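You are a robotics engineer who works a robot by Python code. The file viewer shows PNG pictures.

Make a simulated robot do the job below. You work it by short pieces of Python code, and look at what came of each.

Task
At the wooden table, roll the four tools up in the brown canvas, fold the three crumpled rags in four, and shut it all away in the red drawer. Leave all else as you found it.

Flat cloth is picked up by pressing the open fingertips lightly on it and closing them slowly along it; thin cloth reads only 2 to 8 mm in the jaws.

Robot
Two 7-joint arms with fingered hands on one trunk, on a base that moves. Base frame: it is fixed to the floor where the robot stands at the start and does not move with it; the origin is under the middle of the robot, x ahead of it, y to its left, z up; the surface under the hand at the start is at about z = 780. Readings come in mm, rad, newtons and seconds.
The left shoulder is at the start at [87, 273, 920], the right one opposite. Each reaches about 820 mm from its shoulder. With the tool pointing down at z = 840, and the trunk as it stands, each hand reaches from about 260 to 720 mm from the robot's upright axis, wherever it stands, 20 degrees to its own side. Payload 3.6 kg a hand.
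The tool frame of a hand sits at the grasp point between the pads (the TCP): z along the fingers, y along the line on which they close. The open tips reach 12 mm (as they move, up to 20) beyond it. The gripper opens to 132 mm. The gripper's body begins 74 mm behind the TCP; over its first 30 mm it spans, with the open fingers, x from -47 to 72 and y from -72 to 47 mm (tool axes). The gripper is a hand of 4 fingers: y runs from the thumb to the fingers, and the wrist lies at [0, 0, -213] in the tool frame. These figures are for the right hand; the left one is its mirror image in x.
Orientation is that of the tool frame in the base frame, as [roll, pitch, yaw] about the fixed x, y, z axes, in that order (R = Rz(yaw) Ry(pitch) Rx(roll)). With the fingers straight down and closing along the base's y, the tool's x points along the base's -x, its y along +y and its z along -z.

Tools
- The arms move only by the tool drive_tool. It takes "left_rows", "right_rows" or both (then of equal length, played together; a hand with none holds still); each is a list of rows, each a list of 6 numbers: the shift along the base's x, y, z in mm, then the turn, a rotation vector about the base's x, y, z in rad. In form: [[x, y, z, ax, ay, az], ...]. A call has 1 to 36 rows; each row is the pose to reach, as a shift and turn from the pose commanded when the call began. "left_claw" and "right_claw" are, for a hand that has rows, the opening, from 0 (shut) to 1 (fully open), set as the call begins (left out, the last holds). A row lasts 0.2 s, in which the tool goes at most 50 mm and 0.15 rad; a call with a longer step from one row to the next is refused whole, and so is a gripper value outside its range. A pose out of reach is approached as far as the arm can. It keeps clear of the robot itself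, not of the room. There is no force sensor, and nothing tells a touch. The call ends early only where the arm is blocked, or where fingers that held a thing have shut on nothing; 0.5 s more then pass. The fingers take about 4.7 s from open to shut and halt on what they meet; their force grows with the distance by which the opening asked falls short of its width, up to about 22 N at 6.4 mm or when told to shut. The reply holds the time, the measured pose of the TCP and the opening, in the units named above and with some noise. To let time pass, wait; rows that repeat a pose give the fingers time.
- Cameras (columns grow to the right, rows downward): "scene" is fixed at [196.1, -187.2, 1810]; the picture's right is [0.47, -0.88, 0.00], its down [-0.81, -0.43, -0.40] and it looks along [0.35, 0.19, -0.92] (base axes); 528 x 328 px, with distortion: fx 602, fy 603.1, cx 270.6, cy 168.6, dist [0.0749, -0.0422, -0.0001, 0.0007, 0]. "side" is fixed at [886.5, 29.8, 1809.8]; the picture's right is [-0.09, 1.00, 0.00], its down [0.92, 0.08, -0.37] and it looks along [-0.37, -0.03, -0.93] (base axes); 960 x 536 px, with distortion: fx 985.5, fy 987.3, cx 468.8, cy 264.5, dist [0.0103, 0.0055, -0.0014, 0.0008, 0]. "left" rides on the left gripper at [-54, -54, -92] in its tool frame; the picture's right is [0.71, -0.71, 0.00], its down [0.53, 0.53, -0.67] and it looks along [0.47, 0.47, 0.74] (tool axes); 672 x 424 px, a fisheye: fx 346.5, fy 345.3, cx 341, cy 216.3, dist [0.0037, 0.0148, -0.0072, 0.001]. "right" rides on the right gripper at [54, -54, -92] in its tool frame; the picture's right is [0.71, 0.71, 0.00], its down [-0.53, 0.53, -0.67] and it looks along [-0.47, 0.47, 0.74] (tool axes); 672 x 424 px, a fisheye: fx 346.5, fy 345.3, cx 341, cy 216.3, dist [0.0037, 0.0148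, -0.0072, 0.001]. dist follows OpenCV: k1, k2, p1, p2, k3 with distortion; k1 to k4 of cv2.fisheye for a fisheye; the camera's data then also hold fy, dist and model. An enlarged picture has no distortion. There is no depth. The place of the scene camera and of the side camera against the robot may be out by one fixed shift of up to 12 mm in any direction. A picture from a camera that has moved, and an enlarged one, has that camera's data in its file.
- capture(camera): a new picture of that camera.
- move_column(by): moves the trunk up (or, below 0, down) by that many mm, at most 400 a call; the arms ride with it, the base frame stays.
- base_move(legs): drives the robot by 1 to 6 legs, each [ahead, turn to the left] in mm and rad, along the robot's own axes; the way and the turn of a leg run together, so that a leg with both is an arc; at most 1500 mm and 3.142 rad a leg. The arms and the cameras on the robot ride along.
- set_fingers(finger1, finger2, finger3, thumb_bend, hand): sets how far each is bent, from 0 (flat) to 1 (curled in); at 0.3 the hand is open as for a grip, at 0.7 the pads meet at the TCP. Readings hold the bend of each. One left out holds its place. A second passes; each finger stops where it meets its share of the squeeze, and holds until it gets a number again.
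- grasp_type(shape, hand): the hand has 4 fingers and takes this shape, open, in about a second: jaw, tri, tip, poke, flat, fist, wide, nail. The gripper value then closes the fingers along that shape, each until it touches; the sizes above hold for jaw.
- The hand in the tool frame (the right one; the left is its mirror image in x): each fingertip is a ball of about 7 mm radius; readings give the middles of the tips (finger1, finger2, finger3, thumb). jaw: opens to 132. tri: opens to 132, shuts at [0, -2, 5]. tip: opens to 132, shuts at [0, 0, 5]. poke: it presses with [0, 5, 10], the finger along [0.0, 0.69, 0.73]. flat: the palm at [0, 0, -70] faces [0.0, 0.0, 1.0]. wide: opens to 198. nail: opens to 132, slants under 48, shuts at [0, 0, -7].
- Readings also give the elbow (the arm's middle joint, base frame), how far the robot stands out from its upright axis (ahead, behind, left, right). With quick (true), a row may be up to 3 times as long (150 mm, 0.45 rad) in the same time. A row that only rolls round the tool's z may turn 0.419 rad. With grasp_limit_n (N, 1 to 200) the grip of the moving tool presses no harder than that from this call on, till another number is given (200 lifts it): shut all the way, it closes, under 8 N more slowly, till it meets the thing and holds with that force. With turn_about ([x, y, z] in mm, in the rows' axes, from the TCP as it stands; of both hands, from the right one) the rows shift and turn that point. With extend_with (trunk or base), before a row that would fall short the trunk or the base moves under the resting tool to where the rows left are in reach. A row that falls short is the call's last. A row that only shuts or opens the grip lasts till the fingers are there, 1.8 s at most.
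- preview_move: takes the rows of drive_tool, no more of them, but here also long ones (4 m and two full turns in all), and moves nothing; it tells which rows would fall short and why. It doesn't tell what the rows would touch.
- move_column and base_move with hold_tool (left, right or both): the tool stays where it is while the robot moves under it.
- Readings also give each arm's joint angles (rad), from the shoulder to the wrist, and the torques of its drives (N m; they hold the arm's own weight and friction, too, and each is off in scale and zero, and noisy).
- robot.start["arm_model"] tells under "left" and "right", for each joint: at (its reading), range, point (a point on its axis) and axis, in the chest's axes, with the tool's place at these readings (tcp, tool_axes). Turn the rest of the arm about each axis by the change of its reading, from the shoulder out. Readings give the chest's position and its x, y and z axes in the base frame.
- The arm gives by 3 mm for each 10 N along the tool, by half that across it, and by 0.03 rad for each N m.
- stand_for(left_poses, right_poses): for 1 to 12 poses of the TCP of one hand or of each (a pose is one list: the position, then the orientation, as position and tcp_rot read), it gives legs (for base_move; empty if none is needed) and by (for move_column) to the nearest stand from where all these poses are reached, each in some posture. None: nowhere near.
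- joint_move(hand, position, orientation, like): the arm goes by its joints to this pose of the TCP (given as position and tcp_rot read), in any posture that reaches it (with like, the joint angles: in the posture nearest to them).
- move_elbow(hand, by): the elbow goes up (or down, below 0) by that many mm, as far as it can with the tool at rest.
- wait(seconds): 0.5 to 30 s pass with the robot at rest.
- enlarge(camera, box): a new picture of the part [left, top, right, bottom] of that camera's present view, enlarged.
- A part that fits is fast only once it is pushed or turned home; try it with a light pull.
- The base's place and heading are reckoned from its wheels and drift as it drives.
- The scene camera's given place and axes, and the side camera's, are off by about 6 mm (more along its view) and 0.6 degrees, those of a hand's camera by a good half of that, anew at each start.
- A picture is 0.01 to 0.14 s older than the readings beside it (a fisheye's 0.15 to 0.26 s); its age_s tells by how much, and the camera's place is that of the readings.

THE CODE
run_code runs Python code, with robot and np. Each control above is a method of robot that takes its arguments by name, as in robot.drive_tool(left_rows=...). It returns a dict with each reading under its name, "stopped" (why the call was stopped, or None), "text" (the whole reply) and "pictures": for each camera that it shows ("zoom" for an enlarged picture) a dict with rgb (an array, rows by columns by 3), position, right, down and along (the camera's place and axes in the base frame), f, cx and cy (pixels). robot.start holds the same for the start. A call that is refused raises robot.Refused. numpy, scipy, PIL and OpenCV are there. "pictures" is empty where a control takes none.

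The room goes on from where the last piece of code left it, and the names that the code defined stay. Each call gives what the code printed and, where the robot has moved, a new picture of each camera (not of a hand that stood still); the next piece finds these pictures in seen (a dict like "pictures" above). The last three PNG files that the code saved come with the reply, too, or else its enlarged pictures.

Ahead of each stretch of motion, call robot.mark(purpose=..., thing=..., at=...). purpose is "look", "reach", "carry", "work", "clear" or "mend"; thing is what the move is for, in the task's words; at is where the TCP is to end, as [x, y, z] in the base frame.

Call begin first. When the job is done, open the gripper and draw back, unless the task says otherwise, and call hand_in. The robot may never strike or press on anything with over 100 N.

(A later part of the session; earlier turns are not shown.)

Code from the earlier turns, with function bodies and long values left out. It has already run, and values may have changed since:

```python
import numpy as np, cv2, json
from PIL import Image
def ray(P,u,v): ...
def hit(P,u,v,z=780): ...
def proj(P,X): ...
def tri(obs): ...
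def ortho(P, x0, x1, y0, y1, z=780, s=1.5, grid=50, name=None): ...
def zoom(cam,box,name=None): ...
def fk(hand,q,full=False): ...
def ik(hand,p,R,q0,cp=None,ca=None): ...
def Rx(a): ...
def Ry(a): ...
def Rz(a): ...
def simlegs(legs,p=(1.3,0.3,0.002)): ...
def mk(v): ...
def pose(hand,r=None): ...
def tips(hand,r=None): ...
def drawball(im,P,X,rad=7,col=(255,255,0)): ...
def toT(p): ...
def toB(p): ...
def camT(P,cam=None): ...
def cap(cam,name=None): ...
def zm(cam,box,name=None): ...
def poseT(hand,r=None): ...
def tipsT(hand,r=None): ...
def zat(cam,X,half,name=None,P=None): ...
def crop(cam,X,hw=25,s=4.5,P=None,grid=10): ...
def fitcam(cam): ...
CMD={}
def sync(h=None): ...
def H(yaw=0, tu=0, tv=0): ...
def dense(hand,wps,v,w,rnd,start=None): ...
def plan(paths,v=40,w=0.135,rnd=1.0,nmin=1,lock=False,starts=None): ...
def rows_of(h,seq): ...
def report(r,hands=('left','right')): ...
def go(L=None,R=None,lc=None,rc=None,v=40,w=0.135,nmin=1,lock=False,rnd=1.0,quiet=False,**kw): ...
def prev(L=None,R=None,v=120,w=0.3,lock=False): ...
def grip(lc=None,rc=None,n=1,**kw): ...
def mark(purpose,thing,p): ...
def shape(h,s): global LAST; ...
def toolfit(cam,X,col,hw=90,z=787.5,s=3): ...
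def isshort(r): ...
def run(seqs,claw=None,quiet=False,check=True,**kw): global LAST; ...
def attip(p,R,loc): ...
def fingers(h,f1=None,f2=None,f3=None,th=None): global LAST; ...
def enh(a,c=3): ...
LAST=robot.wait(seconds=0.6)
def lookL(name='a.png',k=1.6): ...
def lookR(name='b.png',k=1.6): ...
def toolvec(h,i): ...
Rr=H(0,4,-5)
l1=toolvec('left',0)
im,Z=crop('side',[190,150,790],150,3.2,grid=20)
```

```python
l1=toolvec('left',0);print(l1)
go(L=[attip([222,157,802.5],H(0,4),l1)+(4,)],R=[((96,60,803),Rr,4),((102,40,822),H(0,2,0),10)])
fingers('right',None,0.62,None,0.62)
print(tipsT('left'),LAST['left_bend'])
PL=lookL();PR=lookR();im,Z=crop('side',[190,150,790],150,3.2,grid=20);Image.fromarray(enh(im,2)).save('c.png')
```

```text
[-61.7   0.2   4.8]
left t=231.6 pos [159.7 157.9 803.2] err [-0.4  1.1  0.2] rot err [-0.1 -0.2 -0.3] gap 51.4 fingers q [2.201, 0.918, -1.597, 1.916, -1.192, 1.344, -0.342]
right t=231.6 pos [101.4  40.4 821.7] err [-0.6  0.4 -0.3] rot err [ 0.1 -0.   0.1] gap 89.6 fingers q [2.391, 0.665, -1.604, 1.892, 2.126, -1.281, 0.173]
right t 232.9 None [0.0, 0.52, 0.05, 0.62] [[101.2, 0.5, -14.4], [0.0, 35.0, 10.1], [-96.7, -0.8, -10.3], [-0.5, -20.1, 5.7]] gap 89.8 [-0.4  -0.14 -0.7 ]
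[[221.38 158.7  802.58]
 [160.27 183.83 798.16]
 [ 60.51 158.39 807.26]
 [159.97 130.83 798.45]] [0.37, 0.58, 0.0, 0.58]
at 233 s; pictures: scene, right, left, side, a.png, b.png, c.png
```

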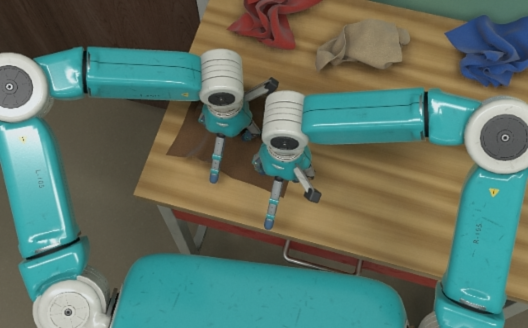

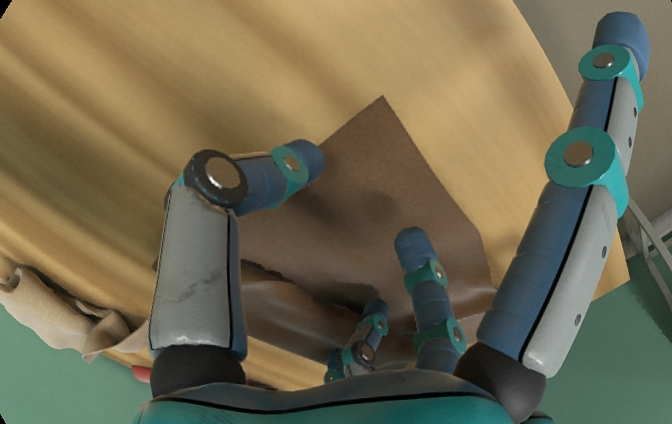

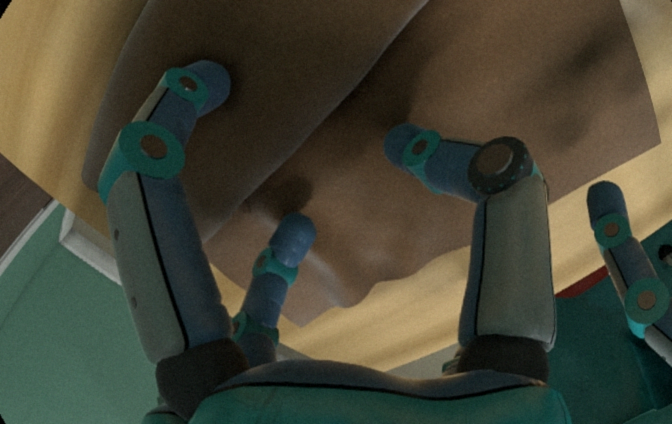

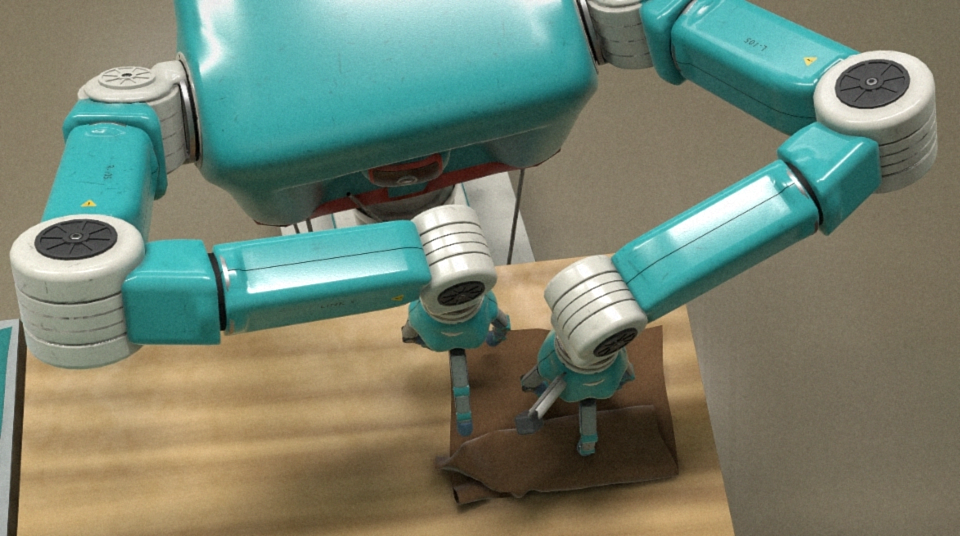

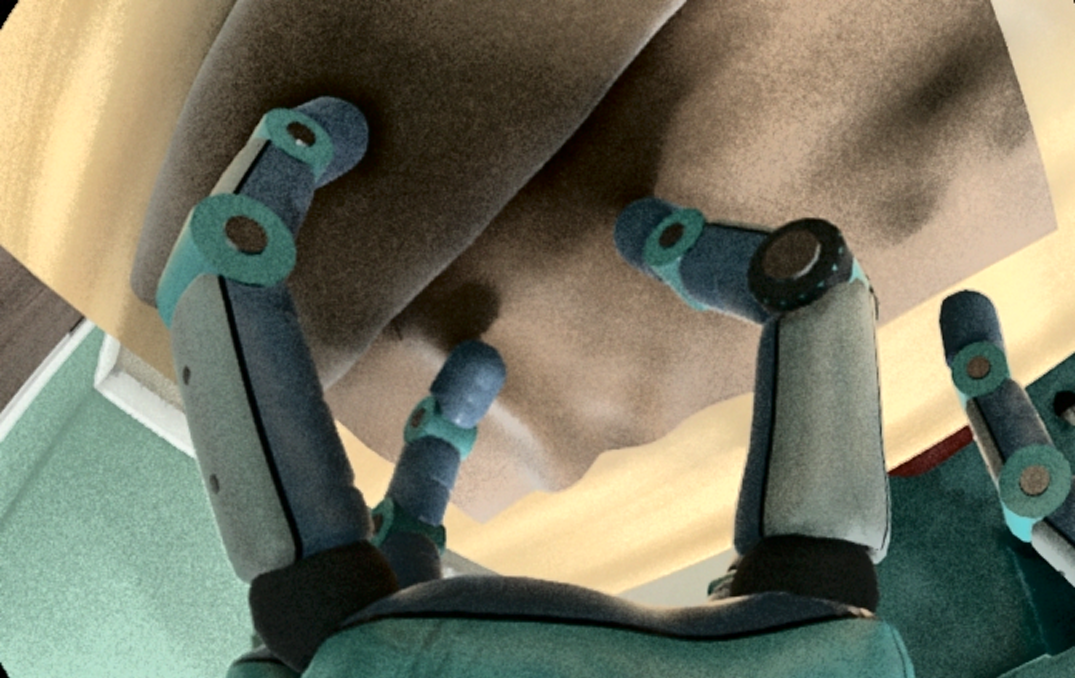

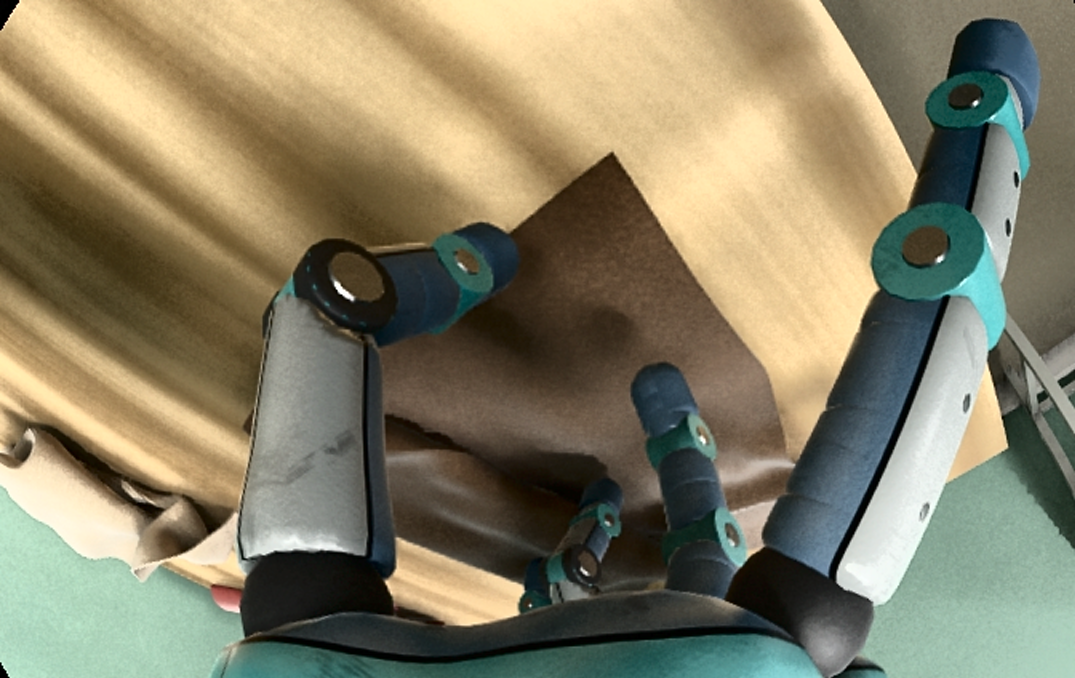

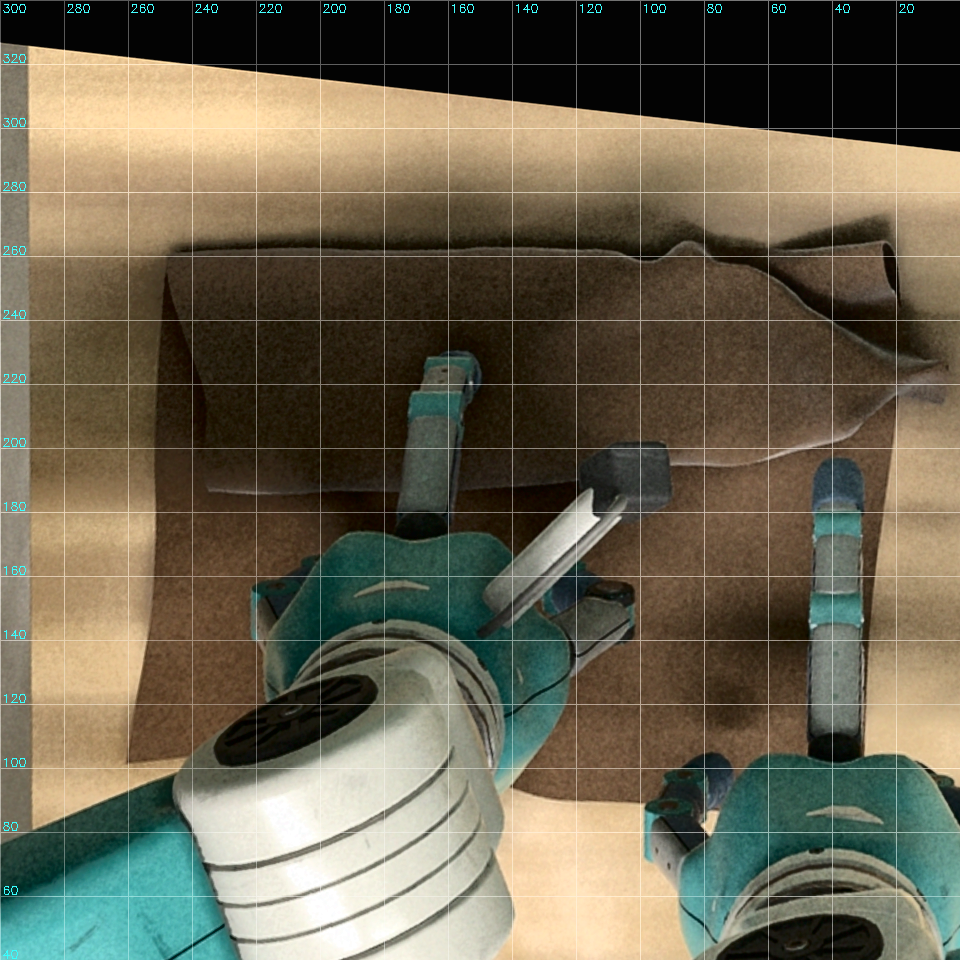

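```python
mark('work','brown canvas',[155,172,808])
go(L=[((160,158,814),H(0,3),8),((190,168,822),H(0,0),22)],R=[((150,46,826),H(0,0,4),30)])
fingers('left',0.0,None,None,None)
Rq=H(0,0,8)
go(L=[((243,172,820),H(0),30),attip([245,172,802.0],H(0),[0,0,5])+(5,)],R=[((243,57,820),Rq,30),attip([245,58,799.5],Rq,[0,0,6])+(5,)],lock=True)
print(tipsT('left'),tipsT('right'))
go(L=[attip([200,172,802.7],H(0),[0,0,5])+(6,)],R=[attip([197,58,800],Rq,[0,0,6])+(6,)],lock=True)
PL=lookL();PR=lookR();im,Z=crop('side',[170,150,790],150,3.2,grid=20);Image.fromarray(enh(im,2)).save('c.png')
```

```text
left t=234.0 pos [189.8 168.8 821.5] err [-0.2  0.8 -0.5] rot err [-0.   0.1 -0.2] gap 50.8 fingers q [2.18, 0.881, -1.58, 1.709, -1.11, 1.456, -0.506]
right t=234.0 pos [150.2  45.5 825.2] err [ 0.2 -0.5 -0.8] rot err [0.1 0.  0.1] gap 89.8 fingers q [2.314, 0.7, -1.607, 1.759, 2.121, -1.283, 0.012]
left t 235.2 None [0.14, 0.58, 0.0, 0.58] [[-88.4, -0.5, -6.4], [0.1, 26.0, 5.0], [98.8, 0.0, -11.3], [0.1, -27.0, 4.8]] gap 78.4 [-0.09  0.62 -0.7 ]
left t=237.0 pos [244.4 172.3 807.9] err [-0.6  0.3  0.9] rot err [-0.  -0.1 -0.2] gap 87.2 fingers q [2.14, 0.78, -1.616, 1.466, -1.129, 1.463, -0.656]
right t=237.0 pos [244.2  57.2 804.7] err [-0.8  0.  -0.7] rot err [ 0.1 -0.1  0.2] gap 89.8 fingers q [2.182, 0.648, -1.627, 1.449, 2.077, -1.288, -0.25]
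[[341.2  171.23 818.89]
 [244.42 198.35 802.88]
 [145.6  172.69 819.  ]
 [244.24 145.35 803.12]] [[142.95  55.27 818.93]
 [244.28  78.61 801.7 ]
 [340.85  55.27 814.88]
 [244.03  37.76 796.98]]
left t=239.3 pos [200.2 172.4 807.6] err [ 0.2  0.4 -0.1] rot err [-0.   0.  -0.2] gap 87.4 fingers q [2.159, 0.869, -1.604, 1.686, -1.131, 1.428, -0.529]
right t=239.3 pos [196.8  57.3 804.9] err [-0.2  0.1 -1. ] rot err [ 0.2 -0.1  0.1] gap 89.8 fingers q [2.227, 0.684, -1.628, 1.639, 2.073, -1.227, -0.103]
at 240 s; pictures: scene, right, left, side, a.png, b.png, c.png
```

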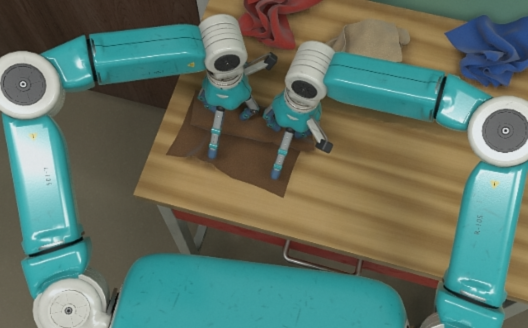

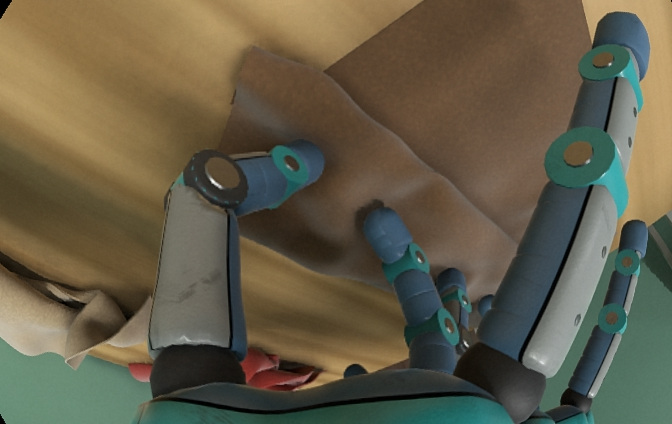

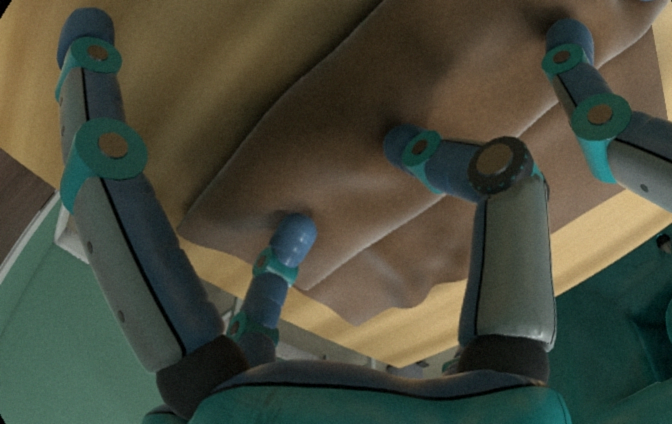

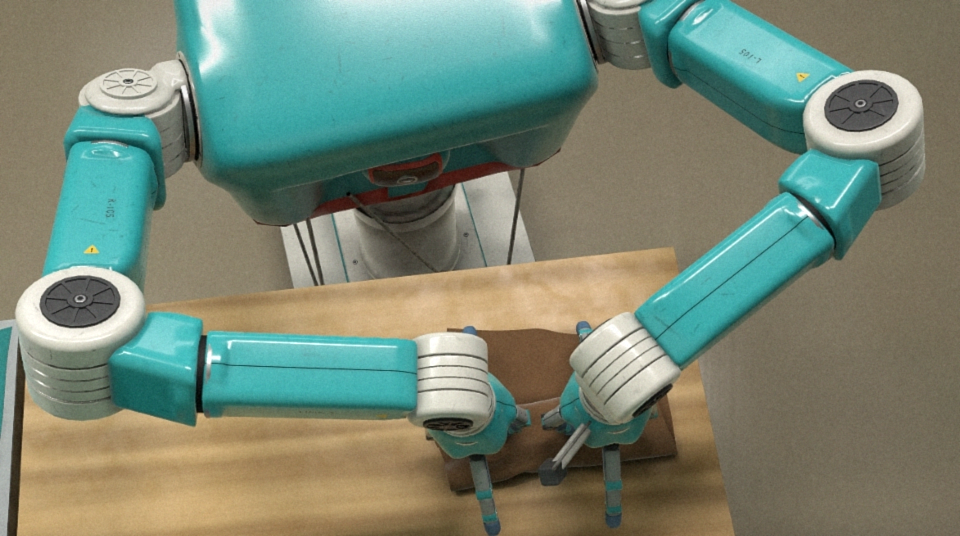

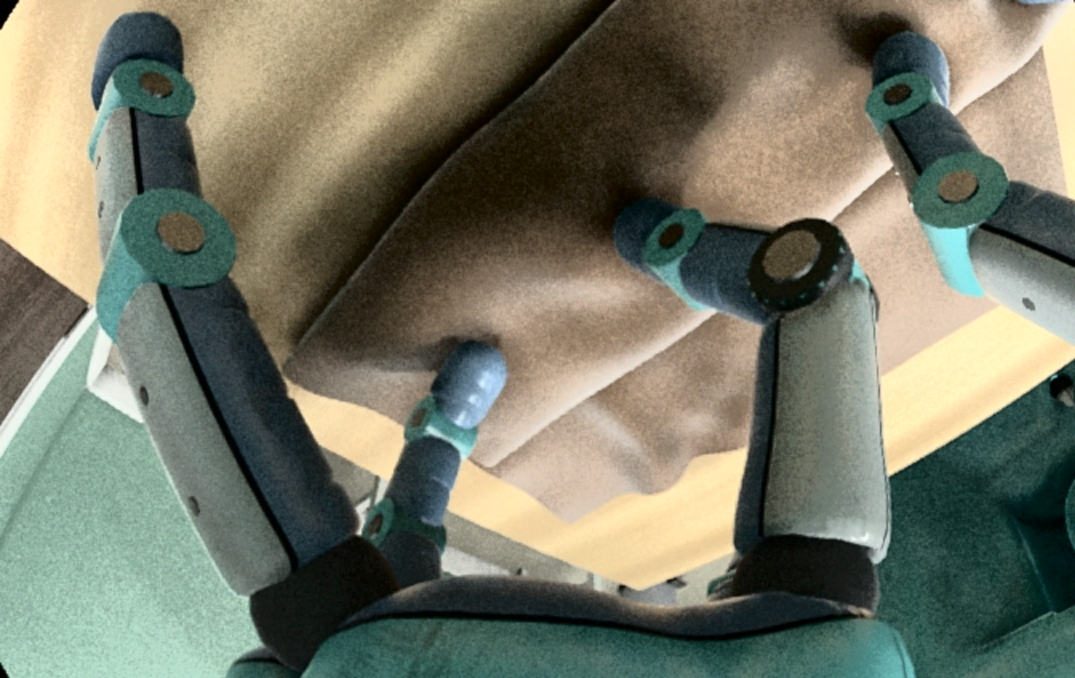

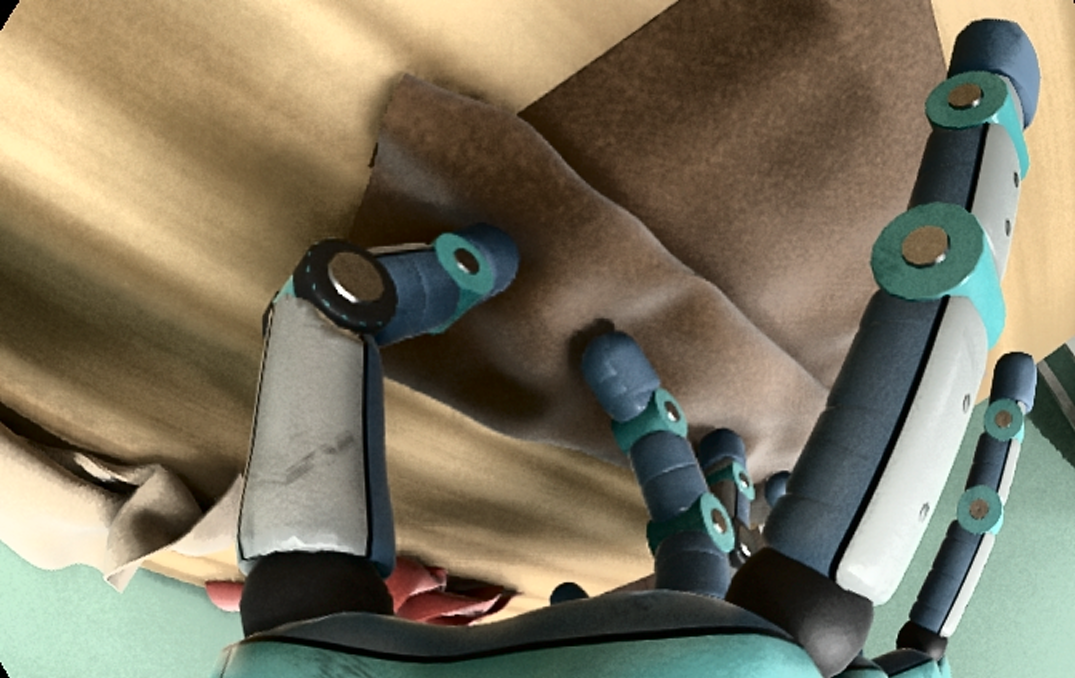

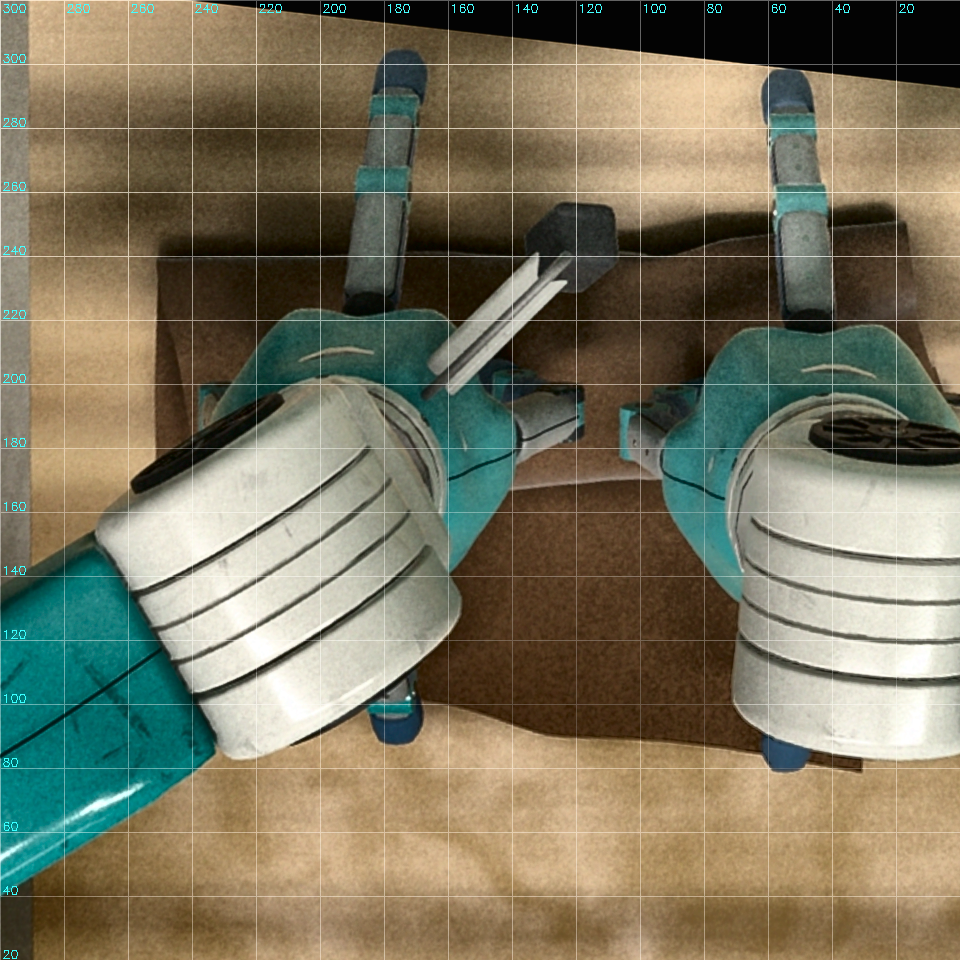

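```python
def stroke(u0,u1,z0,z1,zr0,zr1,first=False,ur=0):
    L=[];R=[]
    if not first:
        pl=CMD['left'][0];pr=CMD['right'][0]
        L=[((pl[0],172,pl[2]+9),H(0),7),((pl[0]+12,172,pl[2]+17),H(0),14),((u0+2,172,z0+5+15),H(0),18),attip([u0+2,172,z0+5],H(0),[0,0,5])+(8,),attip([u0,172,z0],H(0),[0,0,5])+(4,)]
        R=[((pr[0],57,pr[2]+12),Rq,8),((pr[0]+12,57,pr[2]+22),Rq,14),((u0+2+ur,57,zr0+6+20),Rq,18),attip([u0+2+ur,58,zr0+6],Rq,[0,0,6])+(8,),attip([u0+ur,58,zr0],Rq,[0,0,6])+(4,)]
    L+=[attip([u1,172,z1],H(0),[0,0,5])+(7,)];R+=[attip([u1-4,58,zr1],Rq,[0,0,6])+(7,)]
    go(L=L,R=R,lock=True,rnd=0.6)
stroke(0,157,0,803.3,0,800,first=True)
mark('work','brown canvas',[116,172,809])
stroke(203,118,803.3,804.3,800,800.5,ur=3)
PL=lookL();PR=lookR();im,Z=crop('side',[140,150,790],150,3.2,grid=20);Image.fromarray(enh(im,2)).save('c.png')
```

```text
left t=241.4 pos [156.7 172.9 809.2] err [-0.3  0.9  0.9] rot err [-0.3 -0.1 -0.2] gap 87.2 fingers q [2.18, 0.948, -1.585, 1.876, -1.126, 1.4, -0.414]
right t=241.4 pos [153.   57.1 805.3] err [ 0.  -0.1 -0.6] rot err [ 0.2 -0.1  0.2] gap 89.8 fingers q [2.26, 0.7, -1.606, 1.789, 2.058, -1.189, 0.037]
left t=246.3 pos [118.1 172.4 809.8] err [0.1 0.4 0.5] rot err [-0.1  0.  -0.2] gap 87.4 fingers q [2.222, 0.998, -1.592, 2.028, -1.107, 1.365, -0.321]
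right t=246.3 pos [113.2  57.5 805.8] err [-0.8  0.3 -0.6] rot err [ 0.3 -0.1  0.1] gap 89.8 fingers q [2.316, 0.698, -1.607, 1.906, 2.066, -1.138, 0.152]
at 247 s; pictures: scene, right, left, side, a.png, b.png, c.png
```

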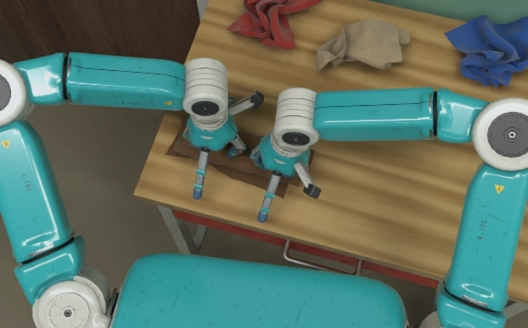

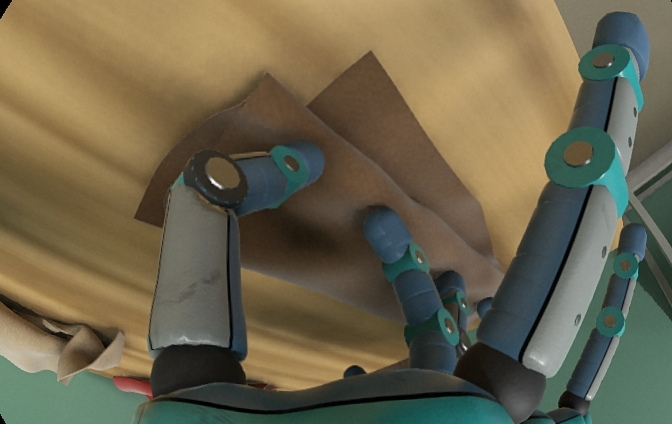

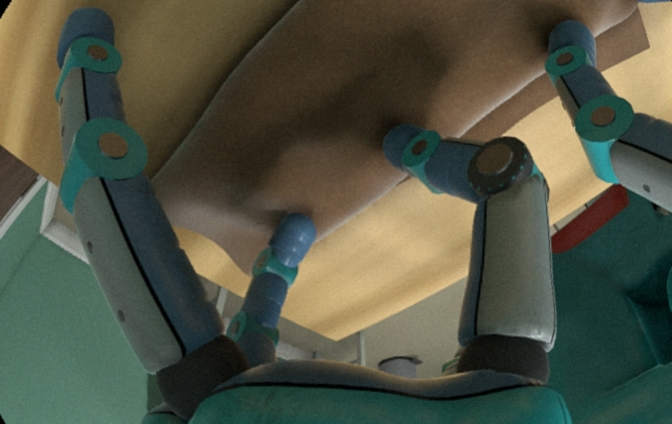

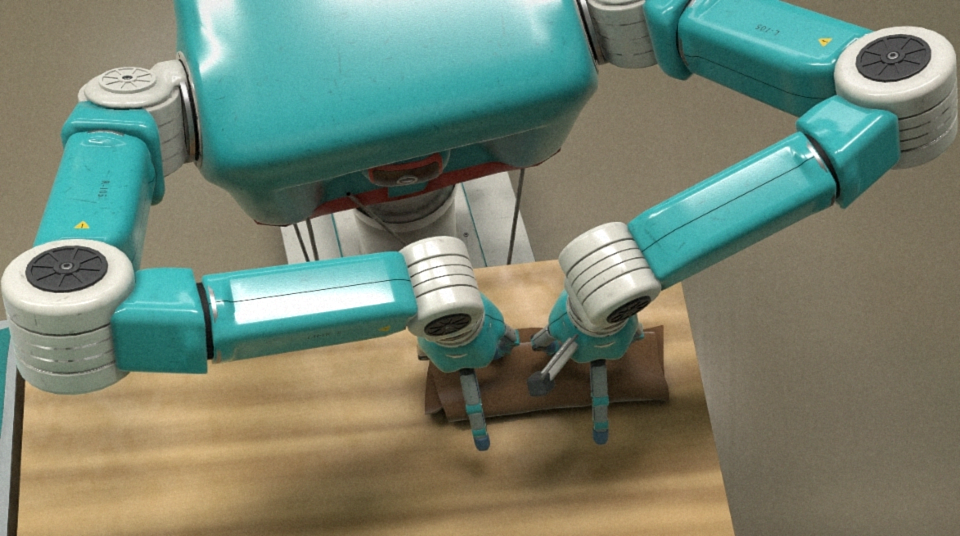

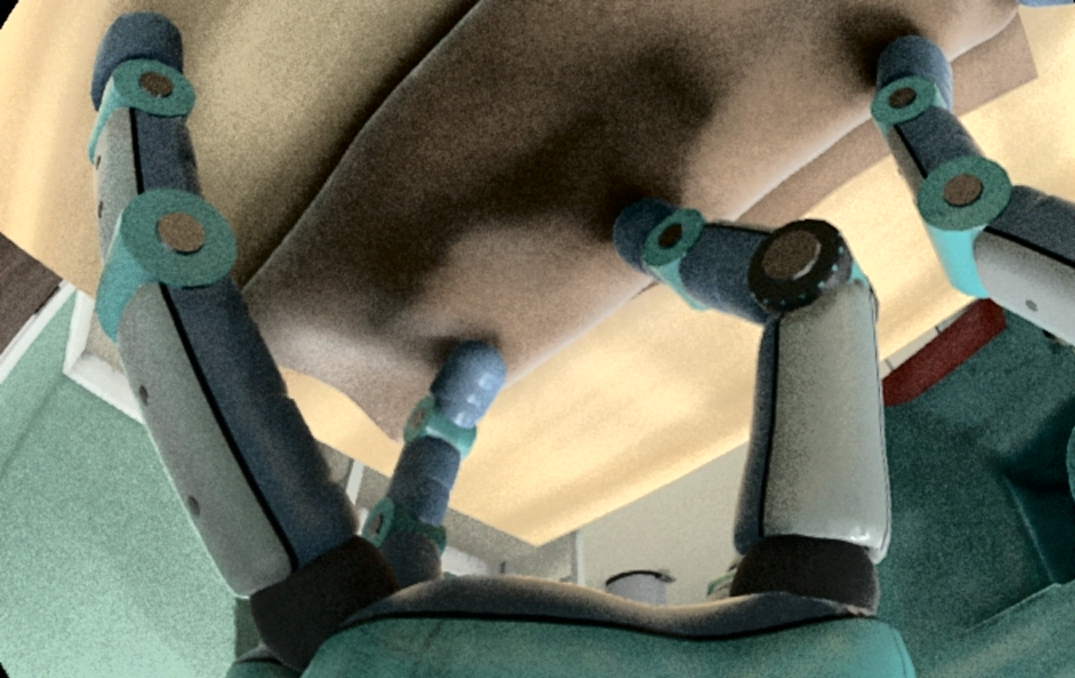

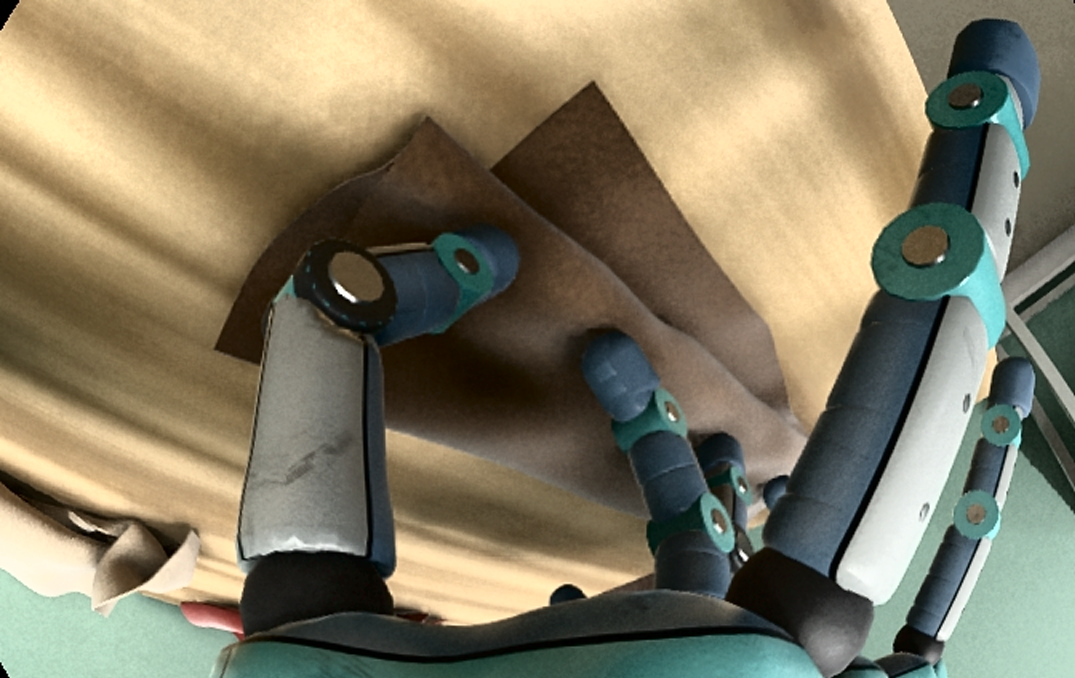

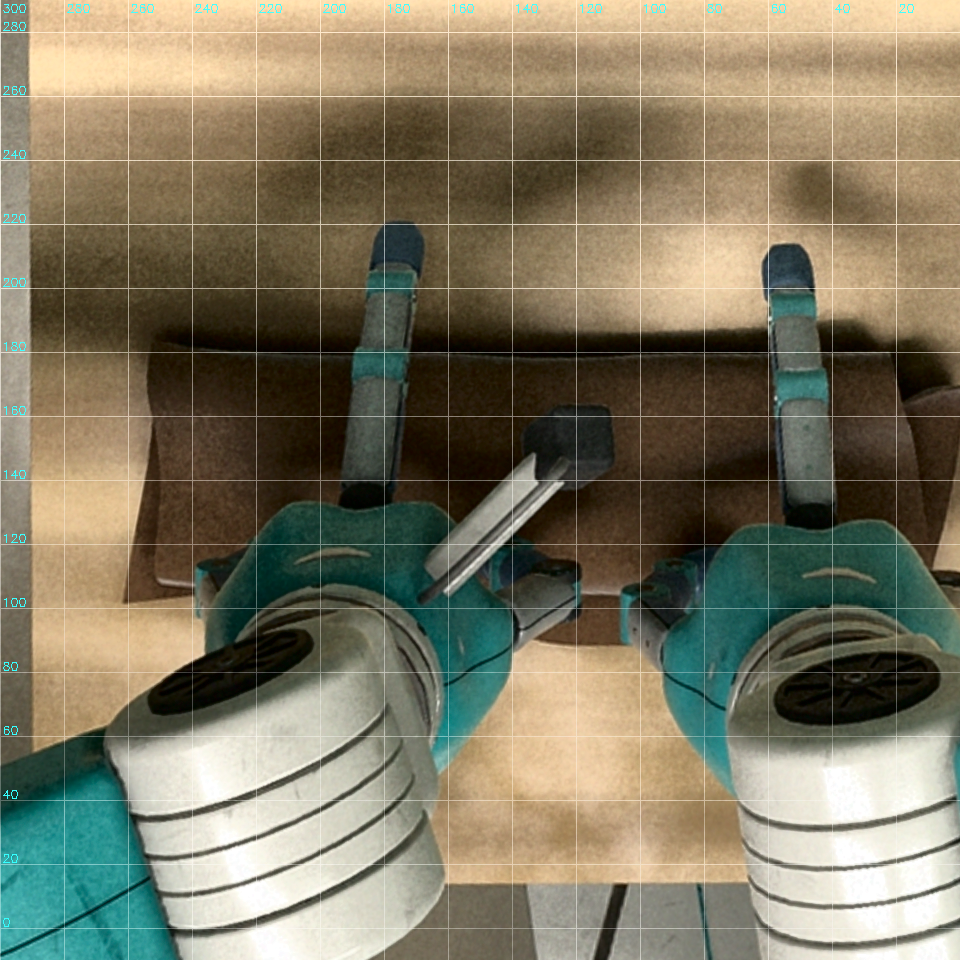

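```python
mark('work','brown canvas',[72,172,810])
stroke(163,72,804.8,805.3,800.5,801,ur=2)
PL=lookL();PR=lookR();im,Z=crop('side',[120,130,790],150,3.2,grid=20);Image.fromarray(enh(im,2)).save('c.png')
```

```text
left t=251.6 pos [ 72.  173.  809.8] err [ 0.   1.  -0.5] rot err [-0.1  0.1 -0.2] gap 87.2 fingers q [2.246, 1.052, -1.555, 2.196, -1.089, 1.344, -0.201]
right t=251.6 pos [ 67.8  56.8 806.6] err [-0.2 -0.3 -0.3] rot err [0.3 0.  0.2] gap 89.8 fingers q [2.363, 0.682, -1.576, 2.023, 2.065, -1.098, 0.297]
at 252 s; pictures: scene, right, left, side, a.png, b.png, c.png
```

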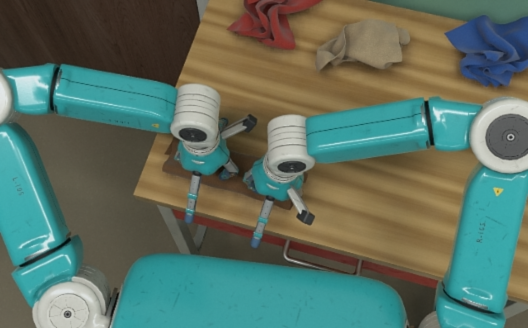

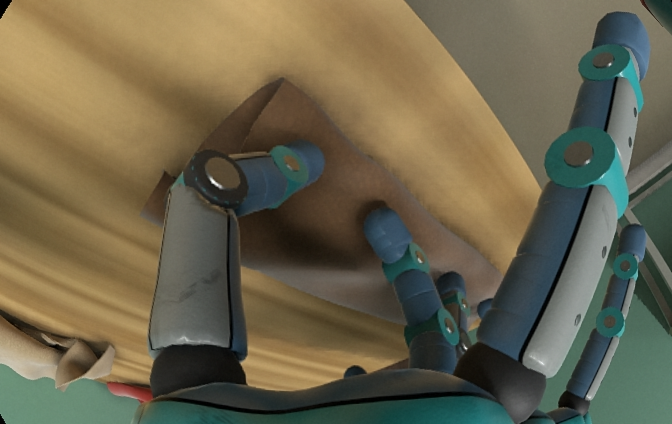

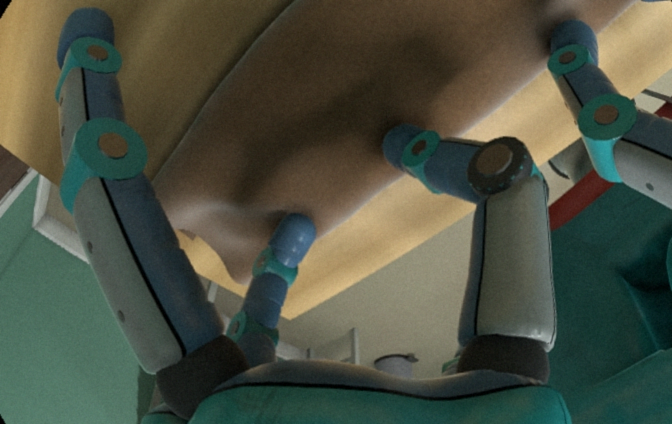

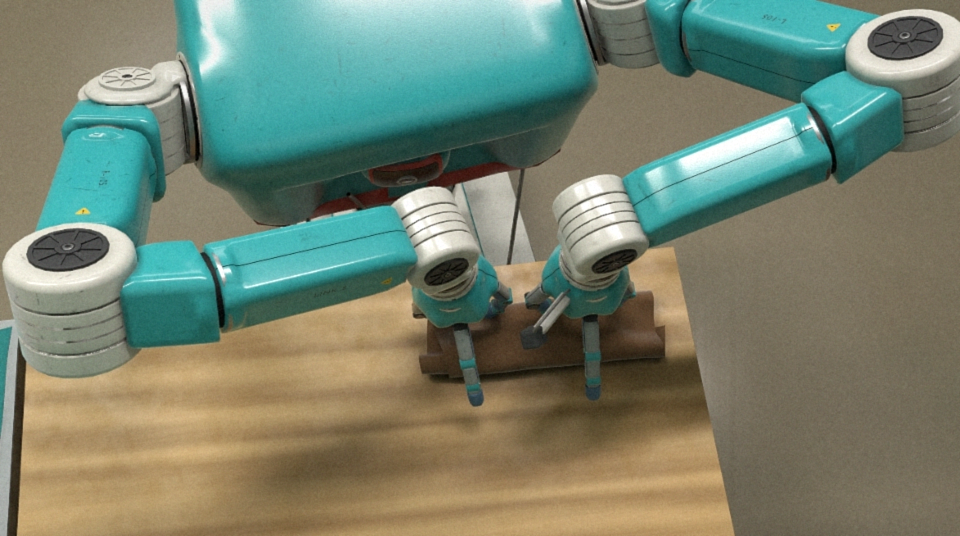

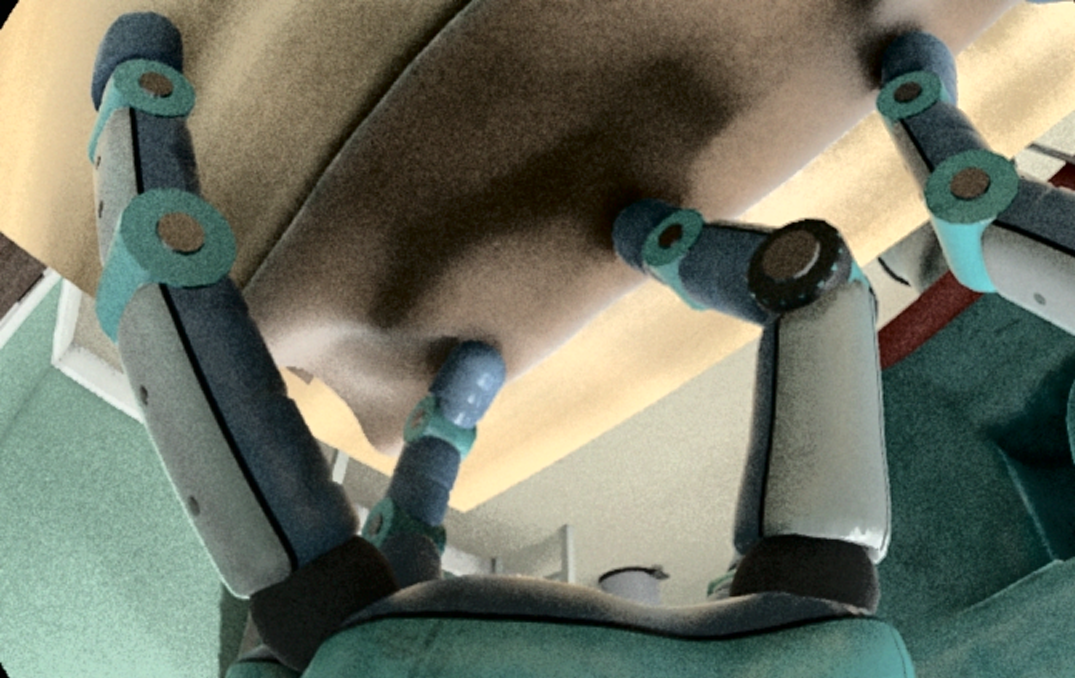

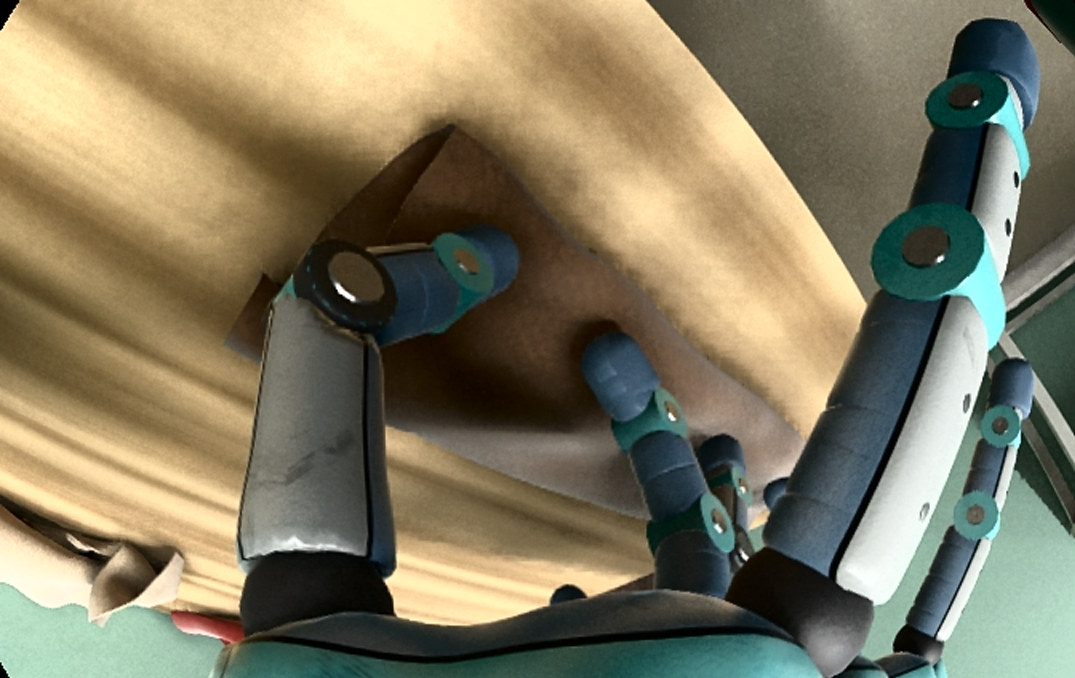

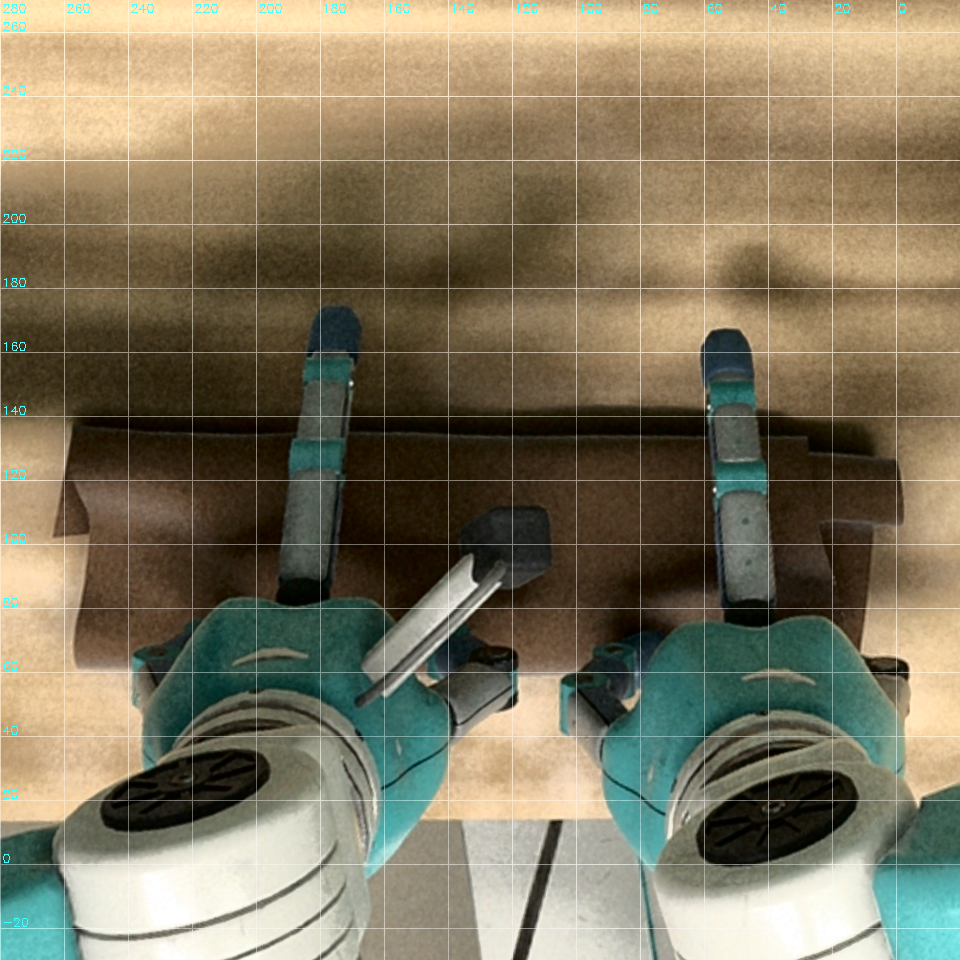

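```python
def cr(cam,X,hw,s,name,c=2,grid=20):
    im,Z=crop(cam,X,hw,s,grid=grid);Image.fromarray(enh(im,c) if c else im).save(name);return Z
Zred=cr('scene',[455,175,790],120,4,'a.png')
Zbei=cr('scene',[425,-25,790],120,4,'b.png')
Zblu=cr('scene',[470,-280,790],120,4,'c.png')
P=cap('scene');print(P['position'],cap('side')['position'])
```

```text
[-301.73  -50.75 1794.96] [ 406.1    18.9  1796.56]
at 252 s; pictures: a.png, b.png, c.png
```

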